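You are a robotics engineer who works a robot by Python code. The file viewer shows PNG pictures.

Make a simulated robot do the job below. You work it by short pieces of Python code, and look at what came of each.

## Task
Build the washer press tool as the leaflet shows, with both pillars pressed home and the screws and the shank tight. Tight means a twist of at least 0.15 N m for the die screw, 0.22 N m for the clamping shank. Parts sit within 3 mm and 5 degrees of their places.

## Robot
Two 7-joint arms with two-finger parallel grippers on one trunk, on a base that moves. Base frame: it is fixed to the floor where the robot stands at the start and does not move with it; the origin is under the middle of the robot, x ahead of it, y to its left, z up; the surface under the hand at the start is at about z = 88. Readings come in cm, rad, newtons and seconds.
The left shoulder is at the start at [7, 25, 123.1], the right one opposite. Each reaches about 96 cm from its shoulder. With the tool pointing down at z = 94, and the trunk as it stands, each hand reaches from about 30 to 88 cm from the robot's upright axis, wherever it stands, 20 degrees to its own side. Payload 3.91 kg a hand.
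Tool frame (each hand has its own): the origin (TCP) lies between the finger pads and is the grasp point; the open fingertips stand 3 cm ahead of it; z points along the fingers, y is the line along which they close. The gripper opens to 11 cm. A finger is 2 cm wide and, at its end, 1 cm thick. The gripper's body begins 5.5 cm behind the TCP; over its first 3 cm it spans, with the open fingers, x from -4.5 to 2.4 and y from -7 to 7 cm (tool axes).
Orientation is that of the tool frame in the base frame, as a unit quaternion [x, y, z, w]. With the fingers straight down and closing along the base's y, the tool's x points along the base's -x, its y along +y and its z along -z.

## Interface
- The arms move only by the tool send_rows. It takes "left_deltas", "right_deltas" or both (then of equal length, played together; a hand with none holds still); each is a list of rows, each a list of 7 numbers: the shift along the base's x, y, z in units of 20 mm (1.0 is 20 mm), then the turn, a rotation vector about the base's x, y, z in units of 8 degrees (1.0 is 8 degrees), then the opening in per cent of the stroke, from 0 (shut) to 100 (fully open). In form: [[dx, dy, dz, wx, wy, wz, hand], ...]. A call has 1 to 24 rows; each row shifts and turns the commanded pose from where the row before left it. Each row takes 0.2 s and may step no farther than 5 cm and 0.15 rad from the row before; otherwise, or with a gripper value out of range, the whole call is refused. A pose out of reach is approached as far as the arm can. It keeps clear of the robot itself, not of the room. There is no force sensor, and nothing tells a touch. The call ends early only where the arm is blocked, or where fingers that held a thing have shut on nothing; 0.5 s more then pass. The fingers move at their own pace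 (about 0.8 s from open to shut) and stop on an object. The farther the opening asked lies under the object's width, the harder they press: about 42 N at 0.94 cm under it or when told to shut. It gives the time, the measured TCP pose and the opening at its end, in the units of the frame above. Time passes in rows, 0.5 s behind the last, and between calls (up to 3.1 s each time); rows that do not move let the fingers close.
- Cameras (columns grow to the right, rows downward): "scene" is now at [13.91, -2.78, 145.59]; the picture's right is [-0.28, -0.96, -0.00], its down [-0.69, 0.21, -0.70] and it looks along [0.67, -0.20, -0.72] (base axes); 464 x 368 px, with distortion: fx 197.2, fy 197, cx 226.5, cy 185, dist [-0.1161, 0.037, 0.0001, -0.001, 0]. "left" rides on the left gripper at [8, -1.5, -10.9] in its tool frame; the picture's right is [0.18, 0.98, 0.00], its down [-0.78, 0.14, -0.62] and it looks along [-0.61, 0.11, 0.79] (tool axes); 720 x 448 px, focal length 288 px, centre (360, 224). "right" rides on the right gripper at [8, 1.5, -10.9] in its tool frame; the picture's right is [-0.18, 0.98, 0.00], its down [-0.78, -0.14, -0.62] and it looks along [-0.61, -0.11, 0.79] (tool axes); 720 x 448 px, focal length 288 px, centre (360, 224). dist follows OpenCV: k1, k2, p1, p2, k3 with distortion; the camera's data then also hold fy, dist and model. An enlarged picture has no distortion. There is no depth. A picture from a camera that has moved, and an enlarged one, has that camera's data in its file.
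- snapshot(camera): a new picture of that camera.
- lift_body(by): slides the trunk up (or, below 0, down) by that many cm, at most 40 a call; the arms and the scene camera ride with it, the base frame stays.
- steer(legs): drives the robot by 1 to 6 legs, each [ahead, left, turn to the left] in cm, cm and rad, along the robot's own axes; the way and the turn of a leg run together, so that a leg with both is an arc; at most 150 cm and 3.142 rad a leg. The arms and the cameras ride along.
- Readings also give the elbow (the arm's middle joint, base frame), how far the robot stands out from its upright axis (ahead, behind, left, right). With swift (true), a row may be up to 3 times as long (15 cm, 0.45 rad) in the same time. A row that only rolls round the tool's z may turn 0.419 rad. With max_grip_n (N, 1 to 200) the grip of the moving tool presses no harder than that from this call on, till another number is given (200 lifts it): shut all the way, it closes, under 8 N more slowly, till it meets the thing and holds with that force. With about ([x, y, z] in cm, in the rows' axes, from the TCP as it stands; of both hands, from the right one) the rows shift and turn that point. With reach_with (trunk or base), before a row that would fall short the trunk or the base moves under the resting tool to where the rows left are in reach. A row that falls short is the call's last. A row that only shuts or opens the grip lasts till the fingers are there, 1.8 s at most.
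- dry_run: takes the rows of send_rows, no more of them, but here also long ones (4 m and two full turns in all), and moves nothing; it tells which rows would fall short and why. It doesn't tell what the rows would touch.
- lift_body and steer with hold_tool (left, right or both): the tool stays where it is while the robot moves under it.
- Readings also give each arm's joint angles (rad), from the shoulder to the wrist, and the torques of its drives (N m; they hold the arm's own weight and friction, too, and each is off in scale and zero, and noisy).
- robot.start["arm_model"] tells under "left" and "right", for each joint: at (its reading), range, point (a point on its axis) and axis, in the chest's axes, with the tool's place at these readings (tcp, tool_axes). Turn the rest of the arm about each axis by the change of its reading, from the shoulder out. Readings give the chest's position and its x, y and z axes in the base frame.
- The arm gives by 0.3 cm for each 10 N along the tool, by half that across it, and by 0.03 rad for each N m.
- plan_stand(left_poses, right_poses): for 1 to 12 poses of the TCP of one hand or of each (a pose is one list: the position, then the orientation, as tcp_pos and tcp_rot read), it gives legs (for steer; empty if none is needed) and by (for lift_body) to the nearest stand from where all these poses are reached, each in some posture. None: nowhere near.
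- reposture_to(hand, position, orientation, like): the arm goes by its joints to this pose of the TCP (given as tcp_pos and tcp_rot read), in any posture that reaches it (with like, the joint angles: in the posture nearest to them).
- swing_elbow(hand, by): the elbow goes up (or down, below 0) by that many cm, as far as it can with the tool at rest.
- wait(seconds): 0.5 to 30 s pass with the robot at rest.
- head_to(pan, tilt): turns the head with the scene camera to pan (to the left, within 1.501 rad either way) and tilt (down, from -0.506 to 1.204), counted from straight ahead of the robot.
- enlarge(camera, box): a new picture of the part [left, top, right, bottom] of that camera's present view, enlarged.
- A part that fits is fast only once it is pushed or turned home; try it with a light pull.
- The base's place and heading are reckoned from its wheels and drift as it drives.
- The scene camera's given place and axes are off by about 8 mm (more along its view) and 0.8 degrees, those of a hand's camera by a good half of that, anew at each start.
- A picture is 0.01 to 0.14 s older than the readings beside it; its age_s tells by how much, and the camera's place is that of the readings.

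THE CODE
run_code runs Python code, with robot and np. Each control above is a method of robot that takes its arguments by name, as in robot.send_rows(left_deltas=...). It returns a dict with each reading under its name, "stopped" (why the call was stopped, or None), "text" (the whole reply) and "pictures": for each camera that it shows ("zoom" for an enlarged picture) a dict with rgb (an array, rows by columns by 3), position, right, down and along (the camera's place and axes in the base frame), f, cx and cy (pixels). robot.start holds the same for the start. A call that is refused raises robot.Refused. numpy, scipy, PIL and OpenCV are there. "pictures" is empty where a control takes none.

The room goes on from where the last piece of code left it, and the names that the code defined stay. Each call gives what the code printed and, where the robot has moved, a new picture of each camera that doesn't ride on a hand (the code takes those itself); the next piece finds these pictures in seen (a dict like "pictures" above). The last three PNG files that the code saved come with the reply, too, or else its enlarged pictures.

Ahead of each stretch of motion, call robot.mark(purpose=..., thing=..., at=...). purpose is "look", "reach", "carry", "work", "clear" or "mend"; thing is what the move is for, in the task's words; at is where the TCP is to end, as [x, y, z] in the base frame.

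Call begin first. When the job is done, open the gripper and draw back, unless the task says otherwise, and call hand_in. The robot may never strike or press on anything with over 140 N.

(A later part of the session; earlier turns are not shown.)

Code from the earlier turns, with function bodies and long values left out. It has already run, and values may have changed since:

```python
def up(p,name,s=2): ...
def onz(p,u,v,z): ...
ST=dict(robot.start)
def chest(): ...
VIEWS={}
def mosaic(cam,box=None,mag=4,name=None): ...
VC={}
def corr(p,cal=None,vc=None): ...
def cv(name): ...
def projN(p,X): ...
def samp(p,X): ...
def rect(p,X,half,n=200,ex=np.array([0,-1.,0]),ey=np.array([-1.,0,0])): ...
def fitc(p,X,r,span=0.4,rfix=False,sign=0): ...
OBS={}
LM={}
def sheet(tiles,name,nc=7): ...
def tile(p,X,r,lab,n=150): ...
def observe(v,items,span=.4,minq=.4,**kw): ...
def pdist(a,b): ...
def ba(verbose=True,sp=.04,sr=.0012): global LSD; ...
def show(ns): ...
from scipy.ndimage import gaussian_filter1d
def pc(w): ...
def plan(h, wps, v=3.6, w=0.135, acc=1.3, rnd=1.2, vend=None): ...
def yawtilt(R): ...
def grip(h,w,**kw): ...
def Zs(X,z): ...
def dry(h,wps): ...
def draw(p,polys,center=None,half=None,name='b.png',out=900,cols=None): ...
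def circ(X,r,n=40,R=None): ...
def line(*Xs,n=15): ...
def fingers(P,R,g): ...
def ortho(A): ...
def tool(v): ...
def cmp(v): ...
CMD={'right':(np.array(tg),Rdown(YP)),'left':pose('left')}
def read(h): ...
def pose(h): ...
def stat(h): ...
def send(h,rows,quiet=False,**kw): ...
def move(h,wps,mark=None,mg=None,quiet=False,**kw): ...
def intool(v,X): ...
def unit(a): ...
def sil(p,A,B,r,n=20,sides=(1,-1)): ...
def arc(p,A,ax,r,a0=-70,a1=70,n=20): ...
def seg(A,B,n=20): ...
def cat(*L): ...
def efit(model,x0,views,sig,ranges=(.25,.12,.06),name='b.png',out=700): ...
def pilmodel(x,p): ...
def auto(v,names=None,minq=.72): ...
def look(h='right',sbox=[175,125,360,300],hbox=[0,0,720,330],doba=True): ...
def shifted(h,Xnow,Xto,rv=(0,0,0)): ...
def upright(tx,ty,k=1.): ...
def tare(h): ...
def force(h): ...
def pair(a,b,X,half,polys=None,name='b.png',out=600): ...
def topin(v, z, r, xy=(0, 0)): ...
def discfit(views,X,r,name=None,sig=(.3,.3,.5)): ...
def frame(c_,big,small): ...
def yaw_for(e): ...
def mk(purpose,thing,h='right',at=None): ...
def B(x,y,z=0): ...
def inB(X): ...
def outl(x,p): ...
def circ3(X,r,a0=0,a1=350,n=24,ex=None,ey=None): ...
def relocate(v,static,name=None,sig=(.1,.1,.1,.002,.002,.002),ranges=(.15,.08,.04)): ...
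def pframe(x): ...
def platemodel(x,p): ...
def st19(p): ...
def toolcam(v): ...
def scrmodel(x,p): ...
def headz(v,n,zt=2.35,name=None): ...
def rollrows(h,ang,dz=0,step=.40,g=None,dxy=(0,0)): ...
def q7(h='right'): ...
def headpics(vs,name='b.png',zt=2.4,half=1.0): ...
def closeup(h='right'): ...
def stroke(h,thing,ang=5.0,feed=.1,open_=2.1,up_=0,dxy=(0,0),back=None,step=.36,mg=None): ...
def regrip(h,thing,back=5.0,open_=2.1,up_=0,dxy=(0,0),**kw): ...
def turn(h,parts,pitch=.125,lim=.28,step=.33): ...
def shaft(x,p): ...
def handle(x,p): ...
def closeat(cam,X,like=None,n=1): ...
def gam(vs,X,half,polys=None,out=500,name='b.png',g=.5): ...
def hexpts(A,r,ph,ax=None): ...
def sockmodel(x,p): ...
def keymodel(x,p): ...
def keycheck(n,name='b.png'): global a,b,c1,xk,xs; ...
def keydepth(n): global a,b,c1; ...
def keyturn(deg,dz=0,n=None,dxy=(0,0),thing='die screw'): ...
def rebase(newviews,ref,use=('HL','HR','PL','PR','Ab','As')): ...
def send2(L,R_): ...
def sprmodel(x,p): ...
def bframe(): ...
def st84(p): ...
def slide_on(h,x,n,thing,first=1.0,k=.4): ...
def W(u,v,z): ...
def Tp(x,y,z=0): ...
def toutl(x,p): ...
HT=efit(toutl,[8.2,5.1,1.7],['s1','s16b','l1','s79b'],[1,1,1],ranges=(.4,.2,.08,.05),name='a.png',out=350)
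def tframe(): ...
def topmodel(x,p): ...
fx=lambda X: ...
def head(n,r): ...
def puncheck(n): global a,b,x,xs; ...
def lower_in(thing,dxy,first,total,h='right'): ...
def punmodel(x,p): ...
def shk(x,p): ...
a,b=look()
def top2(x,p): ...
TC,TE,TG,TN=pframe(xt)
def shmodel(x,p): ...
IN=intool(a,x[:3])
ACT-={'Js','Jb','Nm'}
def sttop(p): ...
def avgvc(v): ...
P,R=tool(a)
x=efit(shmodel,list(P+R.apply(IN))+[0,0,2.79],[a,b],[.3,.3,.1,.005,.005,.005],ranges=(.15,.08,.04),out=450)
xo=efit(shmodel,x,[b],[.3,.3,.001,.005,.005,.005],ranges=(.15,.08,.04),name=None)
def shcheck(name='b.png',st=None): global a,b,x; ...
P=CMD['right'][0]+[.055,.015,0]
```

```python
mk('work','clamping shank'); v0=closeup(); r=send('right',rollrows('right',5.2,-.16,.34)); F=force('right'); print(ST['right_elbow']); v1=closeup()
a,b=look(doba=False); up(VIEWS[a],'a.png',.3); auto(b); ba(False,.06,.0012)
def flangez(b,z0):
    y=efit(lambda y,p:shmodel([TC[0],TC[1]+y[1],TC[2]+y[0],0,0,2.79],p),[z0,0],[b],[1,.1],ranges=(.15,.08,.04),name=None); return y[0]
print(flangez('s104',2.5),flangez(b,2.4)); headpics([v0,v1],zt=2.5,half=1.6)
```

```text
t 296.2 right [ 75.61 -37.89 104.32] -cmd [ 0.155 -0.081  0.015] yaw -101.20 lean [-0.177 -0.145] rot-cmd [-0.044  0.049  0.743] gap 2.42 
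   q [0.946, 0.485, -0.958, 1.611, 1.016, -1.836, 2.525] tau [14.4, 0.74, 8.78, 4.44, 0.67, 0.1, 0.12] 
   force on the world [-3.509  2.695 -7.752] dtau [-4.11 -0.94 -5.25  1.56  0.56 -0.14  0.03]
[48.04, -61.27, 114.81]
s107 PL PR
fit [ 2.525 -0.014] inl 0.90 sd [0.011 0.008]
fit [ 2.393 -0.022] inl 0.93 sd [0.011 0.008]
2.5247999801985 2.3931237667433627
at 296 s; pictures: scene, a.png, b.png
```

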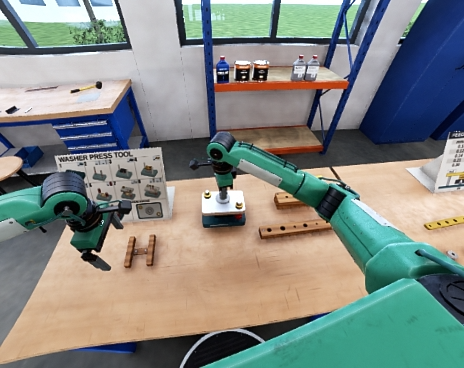

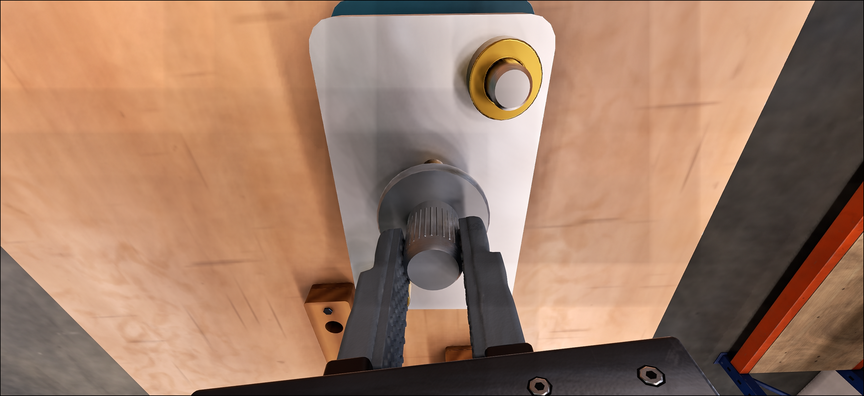

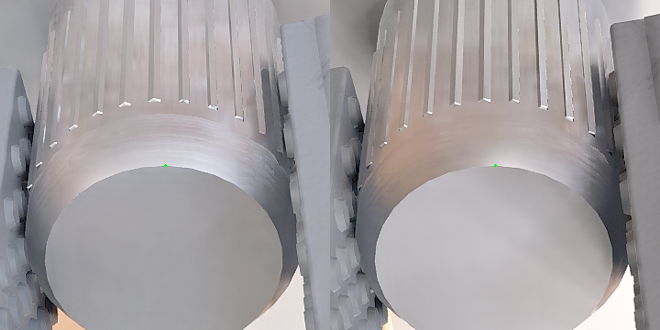

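```python
vs=stroke('right','clamping shank',5.1,.12,3.4,up_=.05,dxy=(0,.02))
if abs(ST['right_joint torques'][6])<.25 and not ST['stopped']: vs+=stroke('right','clamping shank',5.1,.12,3.4)
a,b=look(doba=False); auto(b); ba(False,.06,.0012); print(flangez(b,2.15)); headpics(vs,zt=2.5,half=1.6)
```

```text
t 300.3 right [ 75.59 -37.75 104.22] -cmd [ 0.135  0.039 -0.135] yaw -168.86 lean [-0.239  0.092] rot-cmd [0.195 0.11  0.865] gap 2.42 
   q [1.286, 0.597, -1.47, 1.611, 1.333, -1.518, -2.445] tau [17.74, 2.59, 12.93, 2.29, 0.13, 0.01, 0.08] 
t 303.9 right [ 75.67 -37.83 104.05] -cmd [ 0.215 -0.041 -0.185] yaw -101.45 lean [ 0.056 -0.25 ] rot-cmd [-0.15  -0.185  0.493] gap 2.42 
   q [0.951, 0.492, -0.977, 1.611, 1.021, -1.82, 2.536] tau [16.24, 0.71, 10.86, 5.59, 0.8, 0.02, 0.14] 
t 308.0 right [ 75.62 -37.8  104.01] -cmd [ 0.165 -0.011 -0.225] yaw -168.75 lean [-0.217 -0.137] rot-cmd [-0.034  0.089  0.98 ] gap 2.42 
   q [1.295, 0.597, -1.489, 1.609, 1.337, -1.508, -2.445] tau [17.39, 1.53, 13.18, 2.48, 0.16, 0.08, 0.04] 
t 311.7 right [ 75.55 -37.86 103.87] -cmd [ 0.095 -0.071 -0.245] yaw -101.45 lean [ 0.056 -0.25 ] rot-cmd [-0.15  -0.185  0.493] gap 2.42 
   q [0.958, 0.497, -0.991, 1.611, 1.028, -1.81, 2.538] tau [16.59, 0.65, 10.62, 6.37, 0.94, 0.24, 0.01] 
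s112 PL PR
fit [ 2.129 -0.054] inl 0.80 sd [0.013 0.009]
2.1293364082889985
at 312 s; pictures: scene, b.png
```

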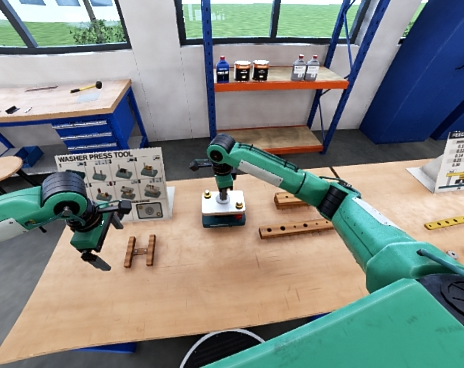

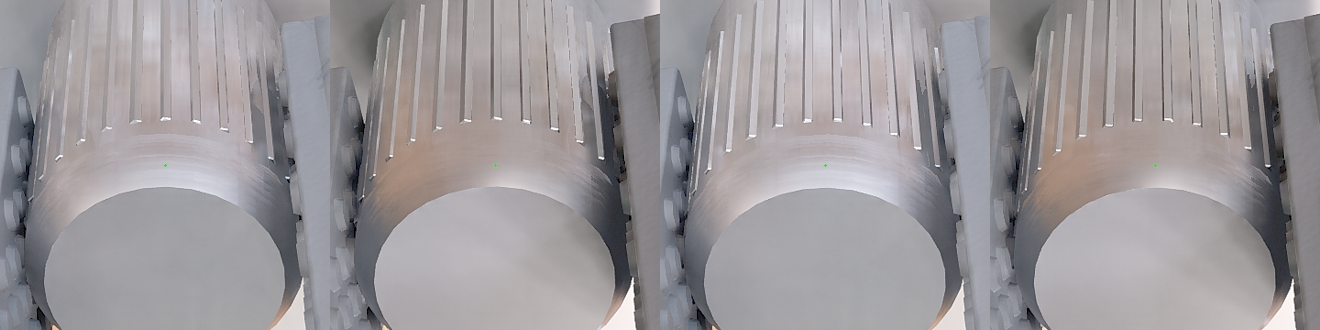

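```python
vs=[regrip('right','clamping shank',5.1,3.4,up_=.03)]+turn('right',[3.5,.8,.8],pitch=.15,lim=.2)
a,b=look(doba=False); auto(b); ba([b],.06,.0012); print(flangez(b,2.03)); headpics(vs,zt=2.5,half=1.6)
```

```text
t 315.8 right [ 75.56 -37.9  103.89] -cmd [ 0.105 -0.111 -0.255] yaw -168.64 lean [-0.011  0.114] rot-cmd [ 0.215 -0.118  1.094] gap 2.42 
   q [1.295, 0.599, -1.491, 1.613, 1.337, -1.503, -2.445] tau [17.58, 0.87, 13.5, 2.64, 0.15, 0.36, 0.03] 
t 318.6 right [ 75.7  -37.77 103.84] -cmd [ 0.245  0.019 -0.221] yaw -9.52 lean [ 0.114 -0.01 ] rot-cmd [ 0.091 -0.243  0.747] gap 2.42 
   q [1.091, 0.559, -1.197, 1.609, 1.166, -1.679, 1.0] tau [16.36, 2.67, 12.31, 4.13, 0.83, -0.32, 0.13] 
t 320.0 right [ 75.67 -37.8  103.87] -cmd [ 0.215 -0.011 -0.172] yaw -55.44 lean [0.053 0.101] rot-cmd [ 0.202 -0.183  0.664] gap 2.42 
   q [1.028, 0.534, -1.103, 1.607, 1.107, -1.737, 1.772] tau [16.45, 1.31, 10.21, 4.91, 0.91, -0.13, 0.1] 
t 321.1 right [ 75.57 -37.86 103.72] -cmd [ 0.115 -0.071 -0.303] yaw -100.87 lean [-0.015 -0.161] rot-cmd [-0.06  -0.112  1.065] gap 2.42 
   q [0.96, 0.501, -0.998, 1.611, 1.033, -1.801, 2.534] tau [16.1, 0.04, 10.43, 5.54, 0.93, -0.03, 0.12] 
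s117 PL PR
scene [-0.074 -0.738  0.504] [-0.596  0.375  0.929] sd [0.051 0.16  0.159]
left [ 0.087 -0.232 -0.776] [-0.125 -0.55   0.25 ] sd [0.037 0.139 0.174]
right [-0.036 -0.868  0.199] [ 0.296 -0.137  0.033] sd [0.015 0.135 0.172]
s117 2 rms 0.05 [ 0.005 -0.     0.002] [-0.035 -0.122  0.037] []
fit [ 1.992 -0.056] inl 0.82 sd [0.013 0.009]
1.9921053779529267
at 321 s; pictures: scene, b.png
```

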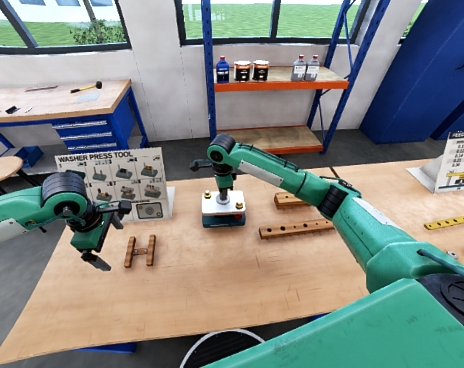

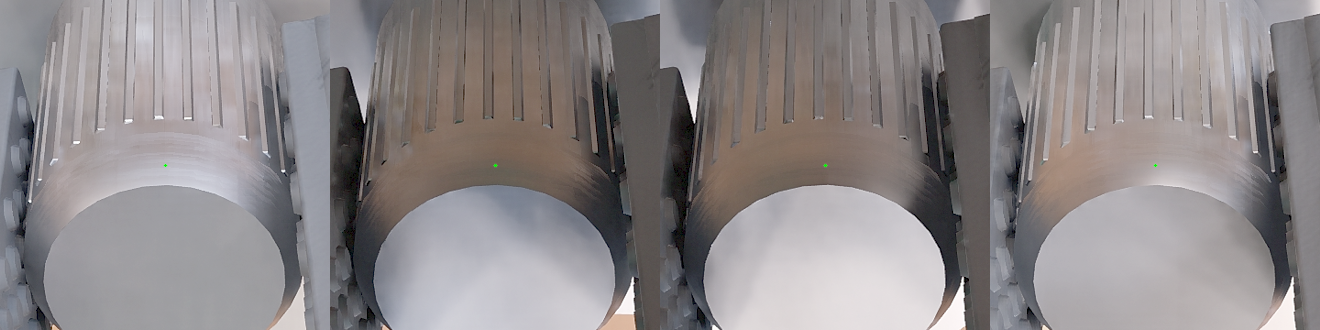

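```python
def ribphase(v):
    p=toolcam(v); an=np.radians(np.arange(-40,60,.25)); zz=np.linspace(1.6,2.6,12)
    X=np.stack([np.broadcast_to(.05+1.26*np.cos(an),(12,len(an))),np.broadcast_to(1.26*np.sin(an),(12,len(an))),np.broadcast_to(zz[:,None],(12,len(an)))],-1)
    I=np.log(samp(p,X).astype(float).sum(2)+30).mean(0); g=abs(gaussian_filter1d(I,2,order=1)); return np.degrees(np.angle((g*np.hanning(len(an))*np.exp(1j*28*an)).sum()))/28
print([round(ribphase(v),1) for v in vs])
vs=[regrip('right','clamping shank',4.6,3.4,up_=.08)]; p0=ribphase(vs[0])
for i in range(9):
    send('right',rollrows('right',.5,-.012,.25)); vs.append(closeup()); dp=(ribphase(vs[-1])-p0+6.43)%12.86-6.43; print('   slip',round(dp,1))
    if ST['right_joint torques'][6]>.21 or abs(dp)>1.8 or ST['stopped']: break
a,b=look(doba=False); auto(b); ba([b],.06,.0012); print(flangez(b,1.97)); headpics(vs[:1]+vs[-2:],zt=2.5,half=1.6)
```

```text
[np.float64(-5.2), np.float64(-5.0), np.float64(-6.1), np.float64(-5.9)]
t 325.0 right [ 75.54 -37.71 103.88] -cmd [ 0.085  0.079 -0.223] yaw 162.75 lean [-0.113  0.017] rot-cmd [ 0.119 -0.016  1.129] gap 2.41 
   q [1.278, 0.597, -1.466, 1.611, 1.325, -1.518, -1.95] tau [17.96, 1.46, 12.83, 1.9, 0.13, 0.04, 0.09] 
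t 326.0 right [ 75.56 -37.67 103.87] -cmd [ 0.105  0.119 -0.221] yaw 133.84 lean [-0.105  0.045] rot-cmd [ 0.147 -0.024  0.869] gap 2.41 
   q [1.243, 0.593, -1.417, 1.611, 1.299, -1.546, -1.452] tau [17.79, 2.56, 12.82, 2.66, 0.0, -0.08, 0.07] 
   slip 1.8
s120 PL PR
scene [-0.074 -0.738  0.504] [-0.596  0.375  0.929] sd [0.051 0.16  0.159]
left [ 0.087 -0.232 -0.776] [-0.125 -0.55   0.25 ] sd [0.037 0.139 0.174]
right [-0.036 -0.868  0.199] [ 0.296 -0.137  0.033] sd [0.015 0.135 0.172]
s120 2 rms 0.04 [0.005 0.002 0.002] [ 0.009 -0.139  0.098] []
fit [ 2.001 -0.06 ] inl 0.82 sd [0.012 0.009]
2.0007279117083803
at 326 s; pictures: scene, b.png
```

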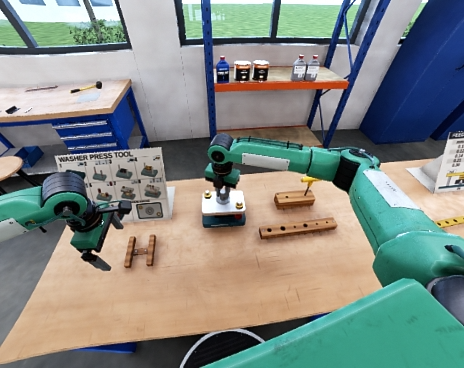

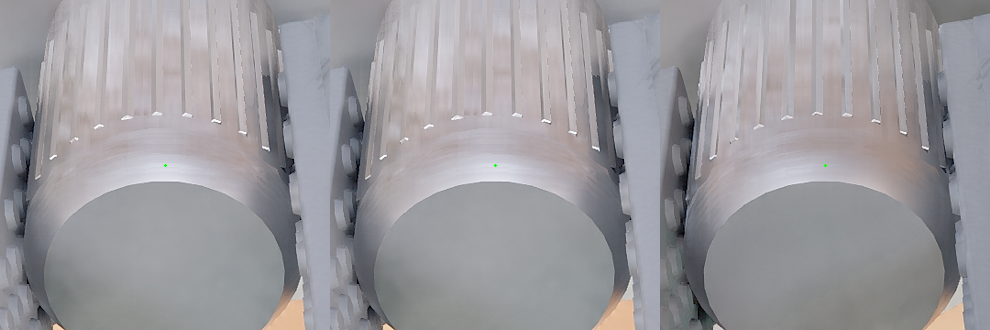

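```python
p0=(ribphase(vs[0])+ribphase(vs[1]))/2 if abs(ribphase(vs[0])-ribphase(vs[1]))<4 else ribphase(vs[0])+.9
for i in range(8):
    send('right',rollrows('right',.5,-.012,.25)); vs.append(closeup()); dp=(ribphase(vs[-1])-p0+6.43)%12.86-6.43; print('   slip',round(dp,1))
    if ST['right_joint torques'][6]>.21 or abs(dp)>3 or ST['stopped']: break
a,b=look(doba=False); auto(b); ba([b],.06,.0012); print(flangez(b,1.97)); headpics(vs[:1]+vs[-3:],zt=2.5,half=1.6)
```

```text
t 326.9 right [ 75.6  -37.72 103.71] -cmd [ 0.145  0.069 -0.369] yaw 105.11 lean [-0.021  0.161] rot-cmd [ 0.262 -0.109  0.787] gap 2.41 
   q [1.225, 0.588, -1.393, 1.609, 1.285, -1.562, -0.958] tau [17.87, 2.62, 13.11, 3.19, -0.31, -0.05, 0.16] 
   slip 2.6
t 327.8 right [ 75.65 -37.72 103.7 ] -cmd [ 0.195  0.069 -0.367] yaw 76.44 lean [0.09  0.071] rot-cmd [ 0.171 -0.219  0.764] gap 2.41 
   q [1.189, 0.581, -1.34, 1.607, 1.253, -1.592, -0.468] tau [17.53, 1.74, 12.64, 3.38, -0.12, -0.19, -0.02] 
   slip 2.2
t 328.7 right [ 75.66 -37.72 103.82] -cmd [ 0.205  0.069 -0.235] yaw 47.90 lean [ 0.151 -0.058] rot-cmd [ 0.042 -0.28   0.871] gap 2.41 
   q [1.159, 0.576, -1.3, 1.609, 1.225, -1.616, 0.023] tau [16.69, 2.1, 12.44, 3.28, 0.48, -0.43, 0.07] 
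   slip 1.4
t 329.6 right [ 75.69 -37.76 103.8 ] -cmd [ 0.235  0.029 -0.243] yaw 19.11 lean [0. 0.] rot-cmd [ 0.101 -0.129  0.73 ] gap 2.41 
   q [1.134, 0.571, -1.258, 1.611, 1.204, -1.642, 0.517] tau [17.33, 3.57, 13.23, 4.42, 0.59, -0.2, 0.11] 
   slip 0.7
t 330.6 right [ 75.61 -37.81 103.77] -cmd [ 0.155 -0.021 -0.261] yaw -9.76 lean [0.124 0.104] rot-cmd [ 0.204 -0.254  0.509] gap 2.41 
   q [1.091, 0.559, -1.194, 1.613, 1.164, -1.681, 1.004] tau [16.89, 1.42, 12.24, 5.02, 1.63, -0.45, 0.04] 
   slip -0.8
t 331.5 right [ 75.6  -37.85 103.76] -cmd [ 0.145 -0.061 -0.259] yaw -38.17 lean [0. 0.] rot-cmd [ 0.101 -0.129  0.738] gap 2.41 
   q [1.054, 0.545, -1.143, 1.607, 1.131, -1.712, 1.484] tau [17.15, 0.68, 11.88, 4.43, 1.19, -0.31, 0.18] 
   slip 0.1
t 332.4 right [ 75.67 -37.86 103.78] -cmd [ 0.215 -0.071 -0.227] yaw -66.59 lean [0. 0.] rot-cmd [ 0.101 -0.129  0.975] gap 2.41 
   q [1.016, 0.529, -1.087, 1.607, 1.094, -1.745, 1.963] tau [17.14, 0.97, 12.2, 5.77, 1.02, 0.18, 0.11] 
   slip 0.0
t 333.3 right [ 75.51 -37.83 103.68] -cmd [ 0.055 -0.041 -0.315] yaw -95.11 lean [ 0.077 -0.085] rot-cmd [ 0.016 -0.205  1.103] gap 2.41 
   q [0.963, 0.504, -1.007, 1.611, 1.037, -1.796, 2.435] tau [17.18, -0.2, 11.31, 5.53, 0.82, 0.03, 0.22] 
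   slip 0.1
s129 PL PR
scene [-0.074 -0.738  0.504] [-0.595  0.375  0.929] sd [0.051 0.16  0.159]
left [ 0.087 -0.232 -0.776] [-0.125 -0.55   0.25 ] sd [0.037 0.139 0.174]
right [-0.036 -0.867  0.199] [ 0.296 -0.137  0.033] sd [0.015 0.135 0.172]
s129 2 rms 0.14 [ 0.005 -0.004  0.002] [-0.165 -0.087  0.057] []
fit [ 1.904 -0.041] inl 0.88 sd [0.012 0.009]
1.9041735188287685
at 333 s; pictures: scene, b.png
```

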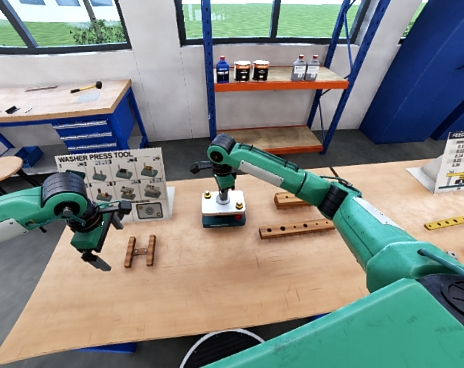

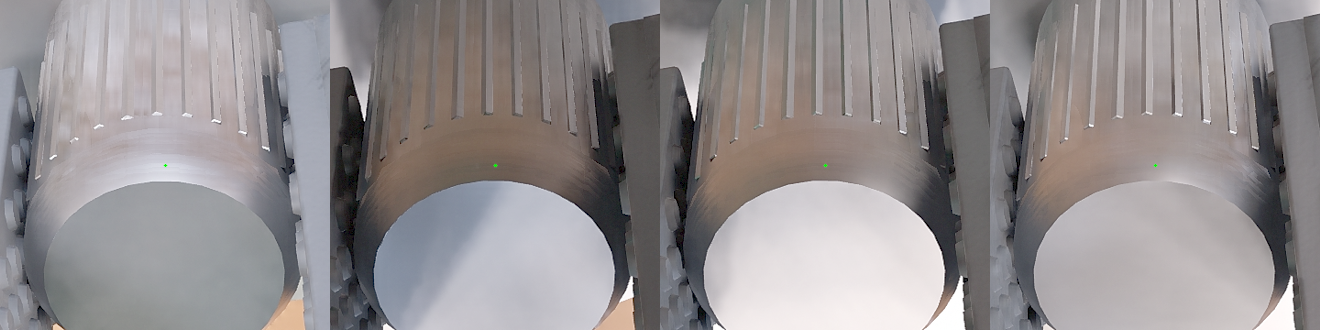

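```python
for i in range(5):
    send('right',rollrows('right',.1,0,.25)); vs.append(closeup()); dp=(ribphase(vs[-1])-p0+6.43)%12.86-6.43; print('   slip',round(dp,1))
    if ST['right_joint torques'][6]>.5 or abs(dp)>3 or ST['stopped']: break
a,b=look(doba=False); auto(b); ba([b],.06,.0012); print(flangez(b,1.9)); headpics(vs[-4:],zt=2.5,half=1.6)
```

```text
t 333.9 right [ 75.5  -37.83 103.68] -cmd [ 0.045 -0.041 -0.315] yaw -100.87 lean [ 0.146 -0.177] rot-cmd [-0.077 -0.273  1.065] gap 2.41 
   q [0.962, 0.504, -1.005, 1.613, 1.035, -1.796, 2.532] tau [17.22, 1.47, 10.87, 5.9, 0.89, 0.05, 0.04] 
   slip 0.0
t 334.6 right [ 75.49 -37.82 103.67] -cmd [ 0.035 -0.031 -0.325] yaw -106.42 lean [ 0.069 -0.092] rot-cmd [ 0.009 -0.196  1.247] gap 2.41 
   q [0.951, 0.497, -0.99, 1.611, 1.025, -1.806, 2.627] tau [16.26, -0.4, 10.77, 5.91, 0.9, 0.04, 0.12] 
   slip 0.3
t 335.4 right [ 75.49 -37.82 103.67] -cmd [ 0.035 -0.031 -0.325] yaw -112.02 lean [0. 0.] rot-cmd [ 0.101 -0.128  1.381] gap 2.41 
   q [0.941, 0.49, -0.972, 1.609, 1.012, -1.817, 2.716] tau [17.59, 0.09, 12.05, 5.12, 0.42, 0.27, 0.31] 
   slip 0.4
t 336.1 right [ 75.51 -37.79 103.67] -cmd [ 0.055 -0.001 -0.325] yaw -117.84 lean [-0.039 -0.157] rot-cmd [-0.056 -0.088  1.29 ] gap 2.42 
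   q [0.93, 0.483, -0.955, 1.609, 0.998, -1.829, 2.808] tau [18.08, 0.4, 11.81, 5.37, 0.34, 0.3, 0.28] 
   slip -1.3
t 336.8 right [ 75.57 -37.78 103.7 ] -cmd [ 0.115  0.009 -0.295] yaw -122.93 lean [-0.147 -0.21 ] rot-cmd [-0.105  0.022  1.931] gap 2.43 
   q [0.922, 0.475, -0.939, 1.607, 0.986, -1.84, 2.894] tau [17.5, 0.51, 11.93, 5.98, 0.58, 0.03, 0.34] 
   slip -3.3
s135 PL PR
scene [-0.073 -0.738  0.504] [-0.595  0.375  0.929] sd [0.051 0.16  0.159]
left [ 0.087 -0.232 -0.776] [-0.125 -0.55   0.25 ] sd [0.037 0.139 0.174]
right [-0.036 -0.867  0.199] [ 0.296 -0.137  0.033] sd [0.015 0.135 0.172]
s135 2 rms 0.27 [ 0.003 -0.     0.002] [-0.13   0.008  0.24 ] []
fit [ 1.927 -0.045] inl 0.88 sd [0.012 0.009]
1.927325308992354
at 337 s; pictures: scene, b.png
```

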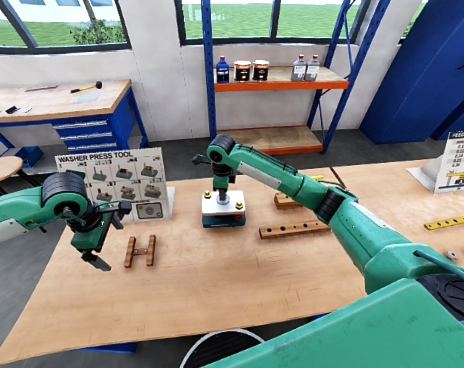

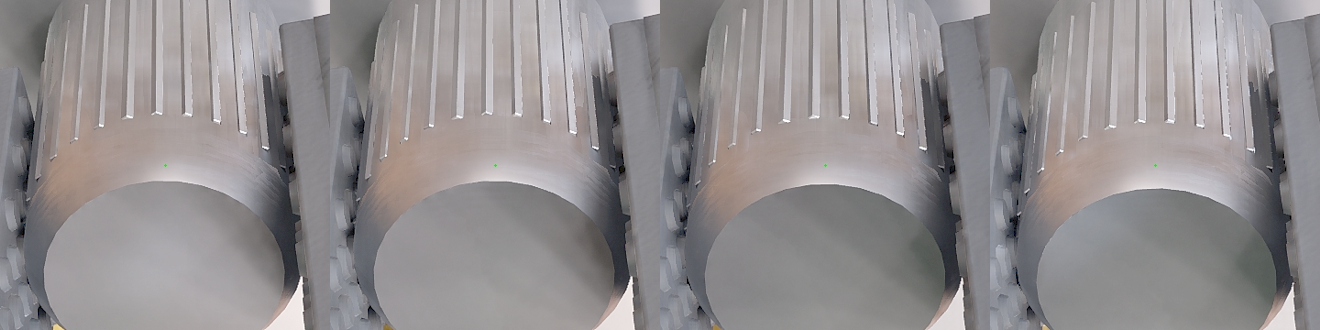

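```python
vs=[regrip('right','clamping shank',1.3,3.4,up_=-.6)]; p0=ribphase(vs[0]); last=0
for i in range(5):
    send('right',rollrows('right',.1,0,.25)); vs.append(closeup()); dp=(ribphase(vs[-1])-p0-last+9)%12.86-9; last+=dp; print('   slip step',round(dp,1))
    if ST['right_joint torques'][6]>.52 or dp<-4.8 or ST['stopped']: break
a,b=look(doba=False); auto(b); ba([b],.06,.0012); print(flangez(b,1.9)); headpics(vs[-4:],zt=2.0,half=1.6)
p=corr(VIEWS[b]); print({n:onz(p,*OBS[(b,n)][0],LM[n][2])-LM[n] for n in('PL','PR') if (b,n) in OBS})
```

```text
t 339.1 right [ 75.59 -37.71 103.3 ] -cmd [ 0.135  0.079 -0.095] yaw -49.29 lean [-0.104  0.048] rot-cmd [ 0.15  -0.025  1.086] gap 2.45 
   q [1.035, 0.538, -1.126, 1.604, 1.119, -1.717, 1.67] tau [16.92, 3.63, 10.87, 4.5, 0.15, -0.12, -0.06] 
t 339.8 right [ 75.58 -37.68 103.3 ] -cmd [ 0.125  0.109 -0.095] yaw -54.41 lean [-0.306  0.157] rot-cmd [0.264 0.175 1.689] gap 2.45 
   q [1.025, 0.534, -1.11, 1.604, 1.11, -1.726, 1.756] tau [17.24, 3.55, 12.17, 3.88, -0.2, -0.13, 0.35] 
   slip step -3.8
t 340.4 right [ 75.59 -37.67 103.29] -cmd [ 0.135  0.119 -0.105] yaw -59.49 lean [-0.142  0.213] rot-cmd [0.319 0.01  2.341] gap 2.45 
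   q [1.016, 0.531, -1.098, 1.606, 1.101, -1.733, 1.84] tau [15.93, 5.86, 11.49, 3.18, -0.2, -0.28, 0.53] 
   slip step -5.2
s139 PL PR
scene [-0.073 -0.738  0.504] [-0.595  0.375  0.929] sd [0.051 0.16  0.159]
left [ 0.087 -0.231 -0.776] [-0.125 -0.55   0.25 ] sd [0.037 0.139 0.174]
right [-0.036 -0.867  0.199] [ 0.296 -0.137  0.033] sd [0.015 0.135 0.172]
s139 2 rms 0.20 [ 0.002 -0.002  0.002] [-0.135  0.007  0.147] []
fit [ 1.917 -0.055] inl 0.85 sd [0.012 0.009]
1.916935560383276
{'PL': array([ 0.001, -0.003,  0.   ]), 'PR': array([-0.015,  0.012,  0.   ])}
at 340 s; pictures: scene, b.png
```

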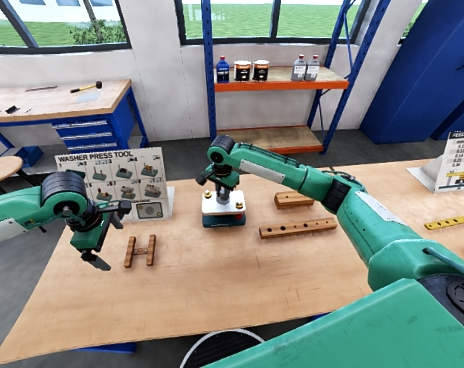

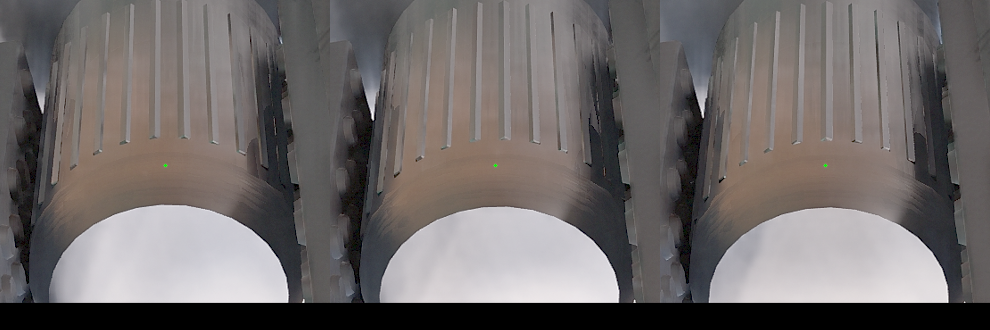

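```python
P,R=CMD['right']
mk('clear','clamping shank'); r=grip('right',4.6,quiet=True)
r=move('right',[(Zs(P,109.5),),(W(63,-24,113),None,11)],('clear','clamping shank'),rnd=1.2)
p=mosaic('scene',[85,140,360,300],6,'sfin'); up(p,'a.png',.7)
p=mosaic('right',[0,100,720,330],4,'rfin'); VC['rfin']=np.zeros(6)
pair('rfin','sfin',B(0,0,5),11,out=650)
auto('sfin'); q=corr(VIEWS['sfin']); print({n:onz(q,*OBS[('sfin',n)][0],LM[n][2])-LM[n] for n in('PL','PR') if ('sfin',n) in OBS}); print(flangez('sfin',1.9))
```

```text
t 344.4 right [ 53.66 -41.21 112.88] -cmd [ 0.282 -0.03  -0.12 ] yaw -60.77 lean [-0.198  0.116] rot-cmd [0.219 0.068 1.062] gap 10.77 
   q [1.094, 0.942, -1.14, 2.358, 1.403, -1.785, 2.279] tau [11.9, 5.5, 9.54, 1.72, 0.14, 0.06, 0.1] 
sfin PL
{'PL': array([-0.004, -0.005,  0.   ])}
fit [ 1.926 -0.056] inl 0.82 sd [0.012 0.009]
1.9255920226322376
at 344 s; pictures: scene, a.png, b.png
```

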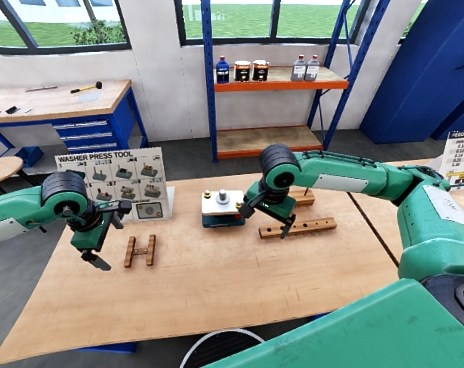

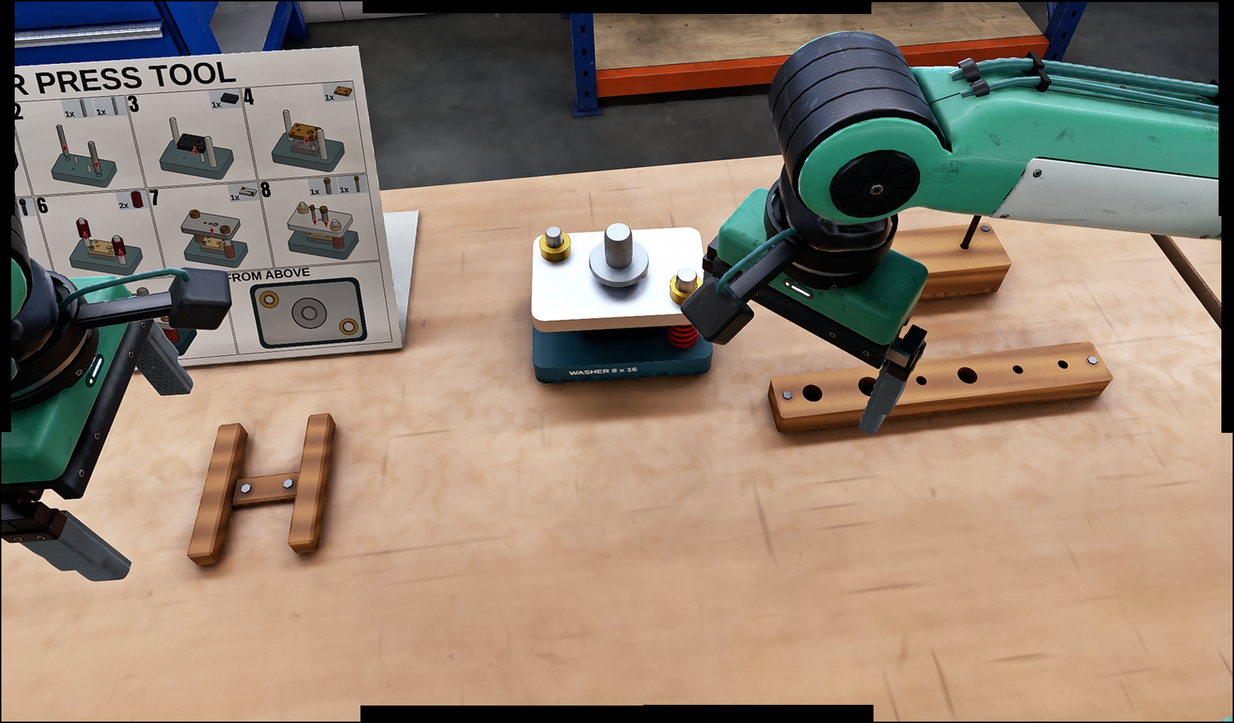

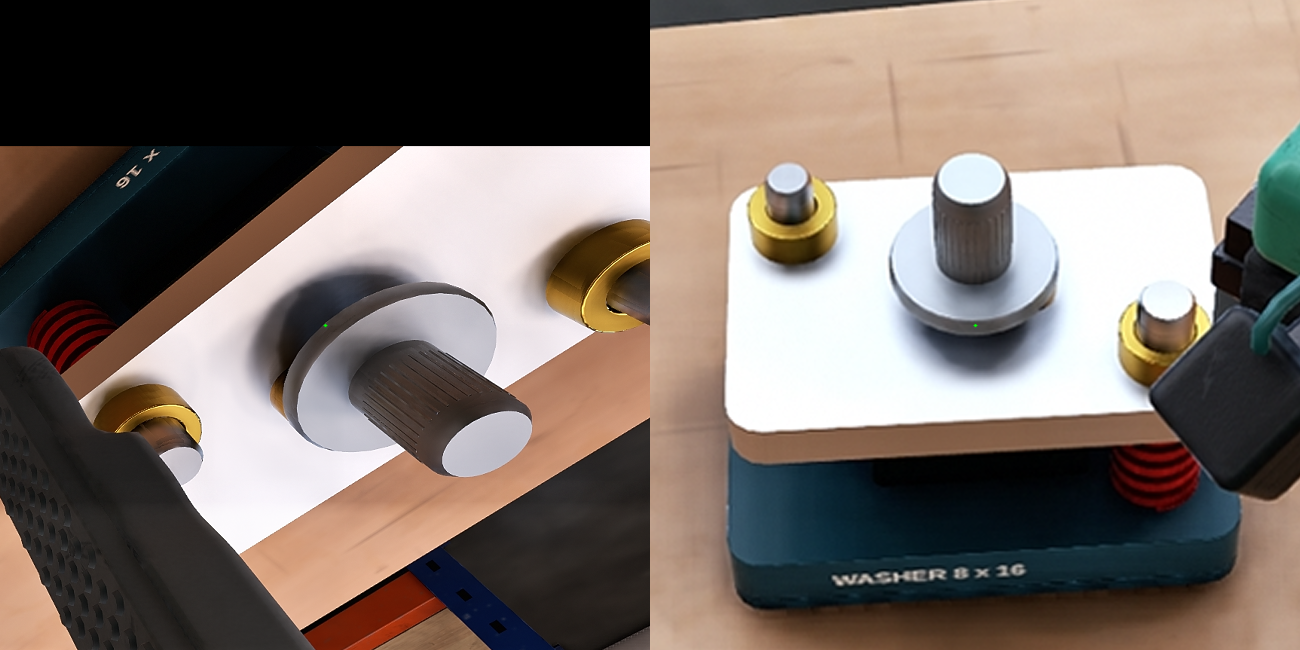

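Request:
hand_in()

```text
Handed in.
```

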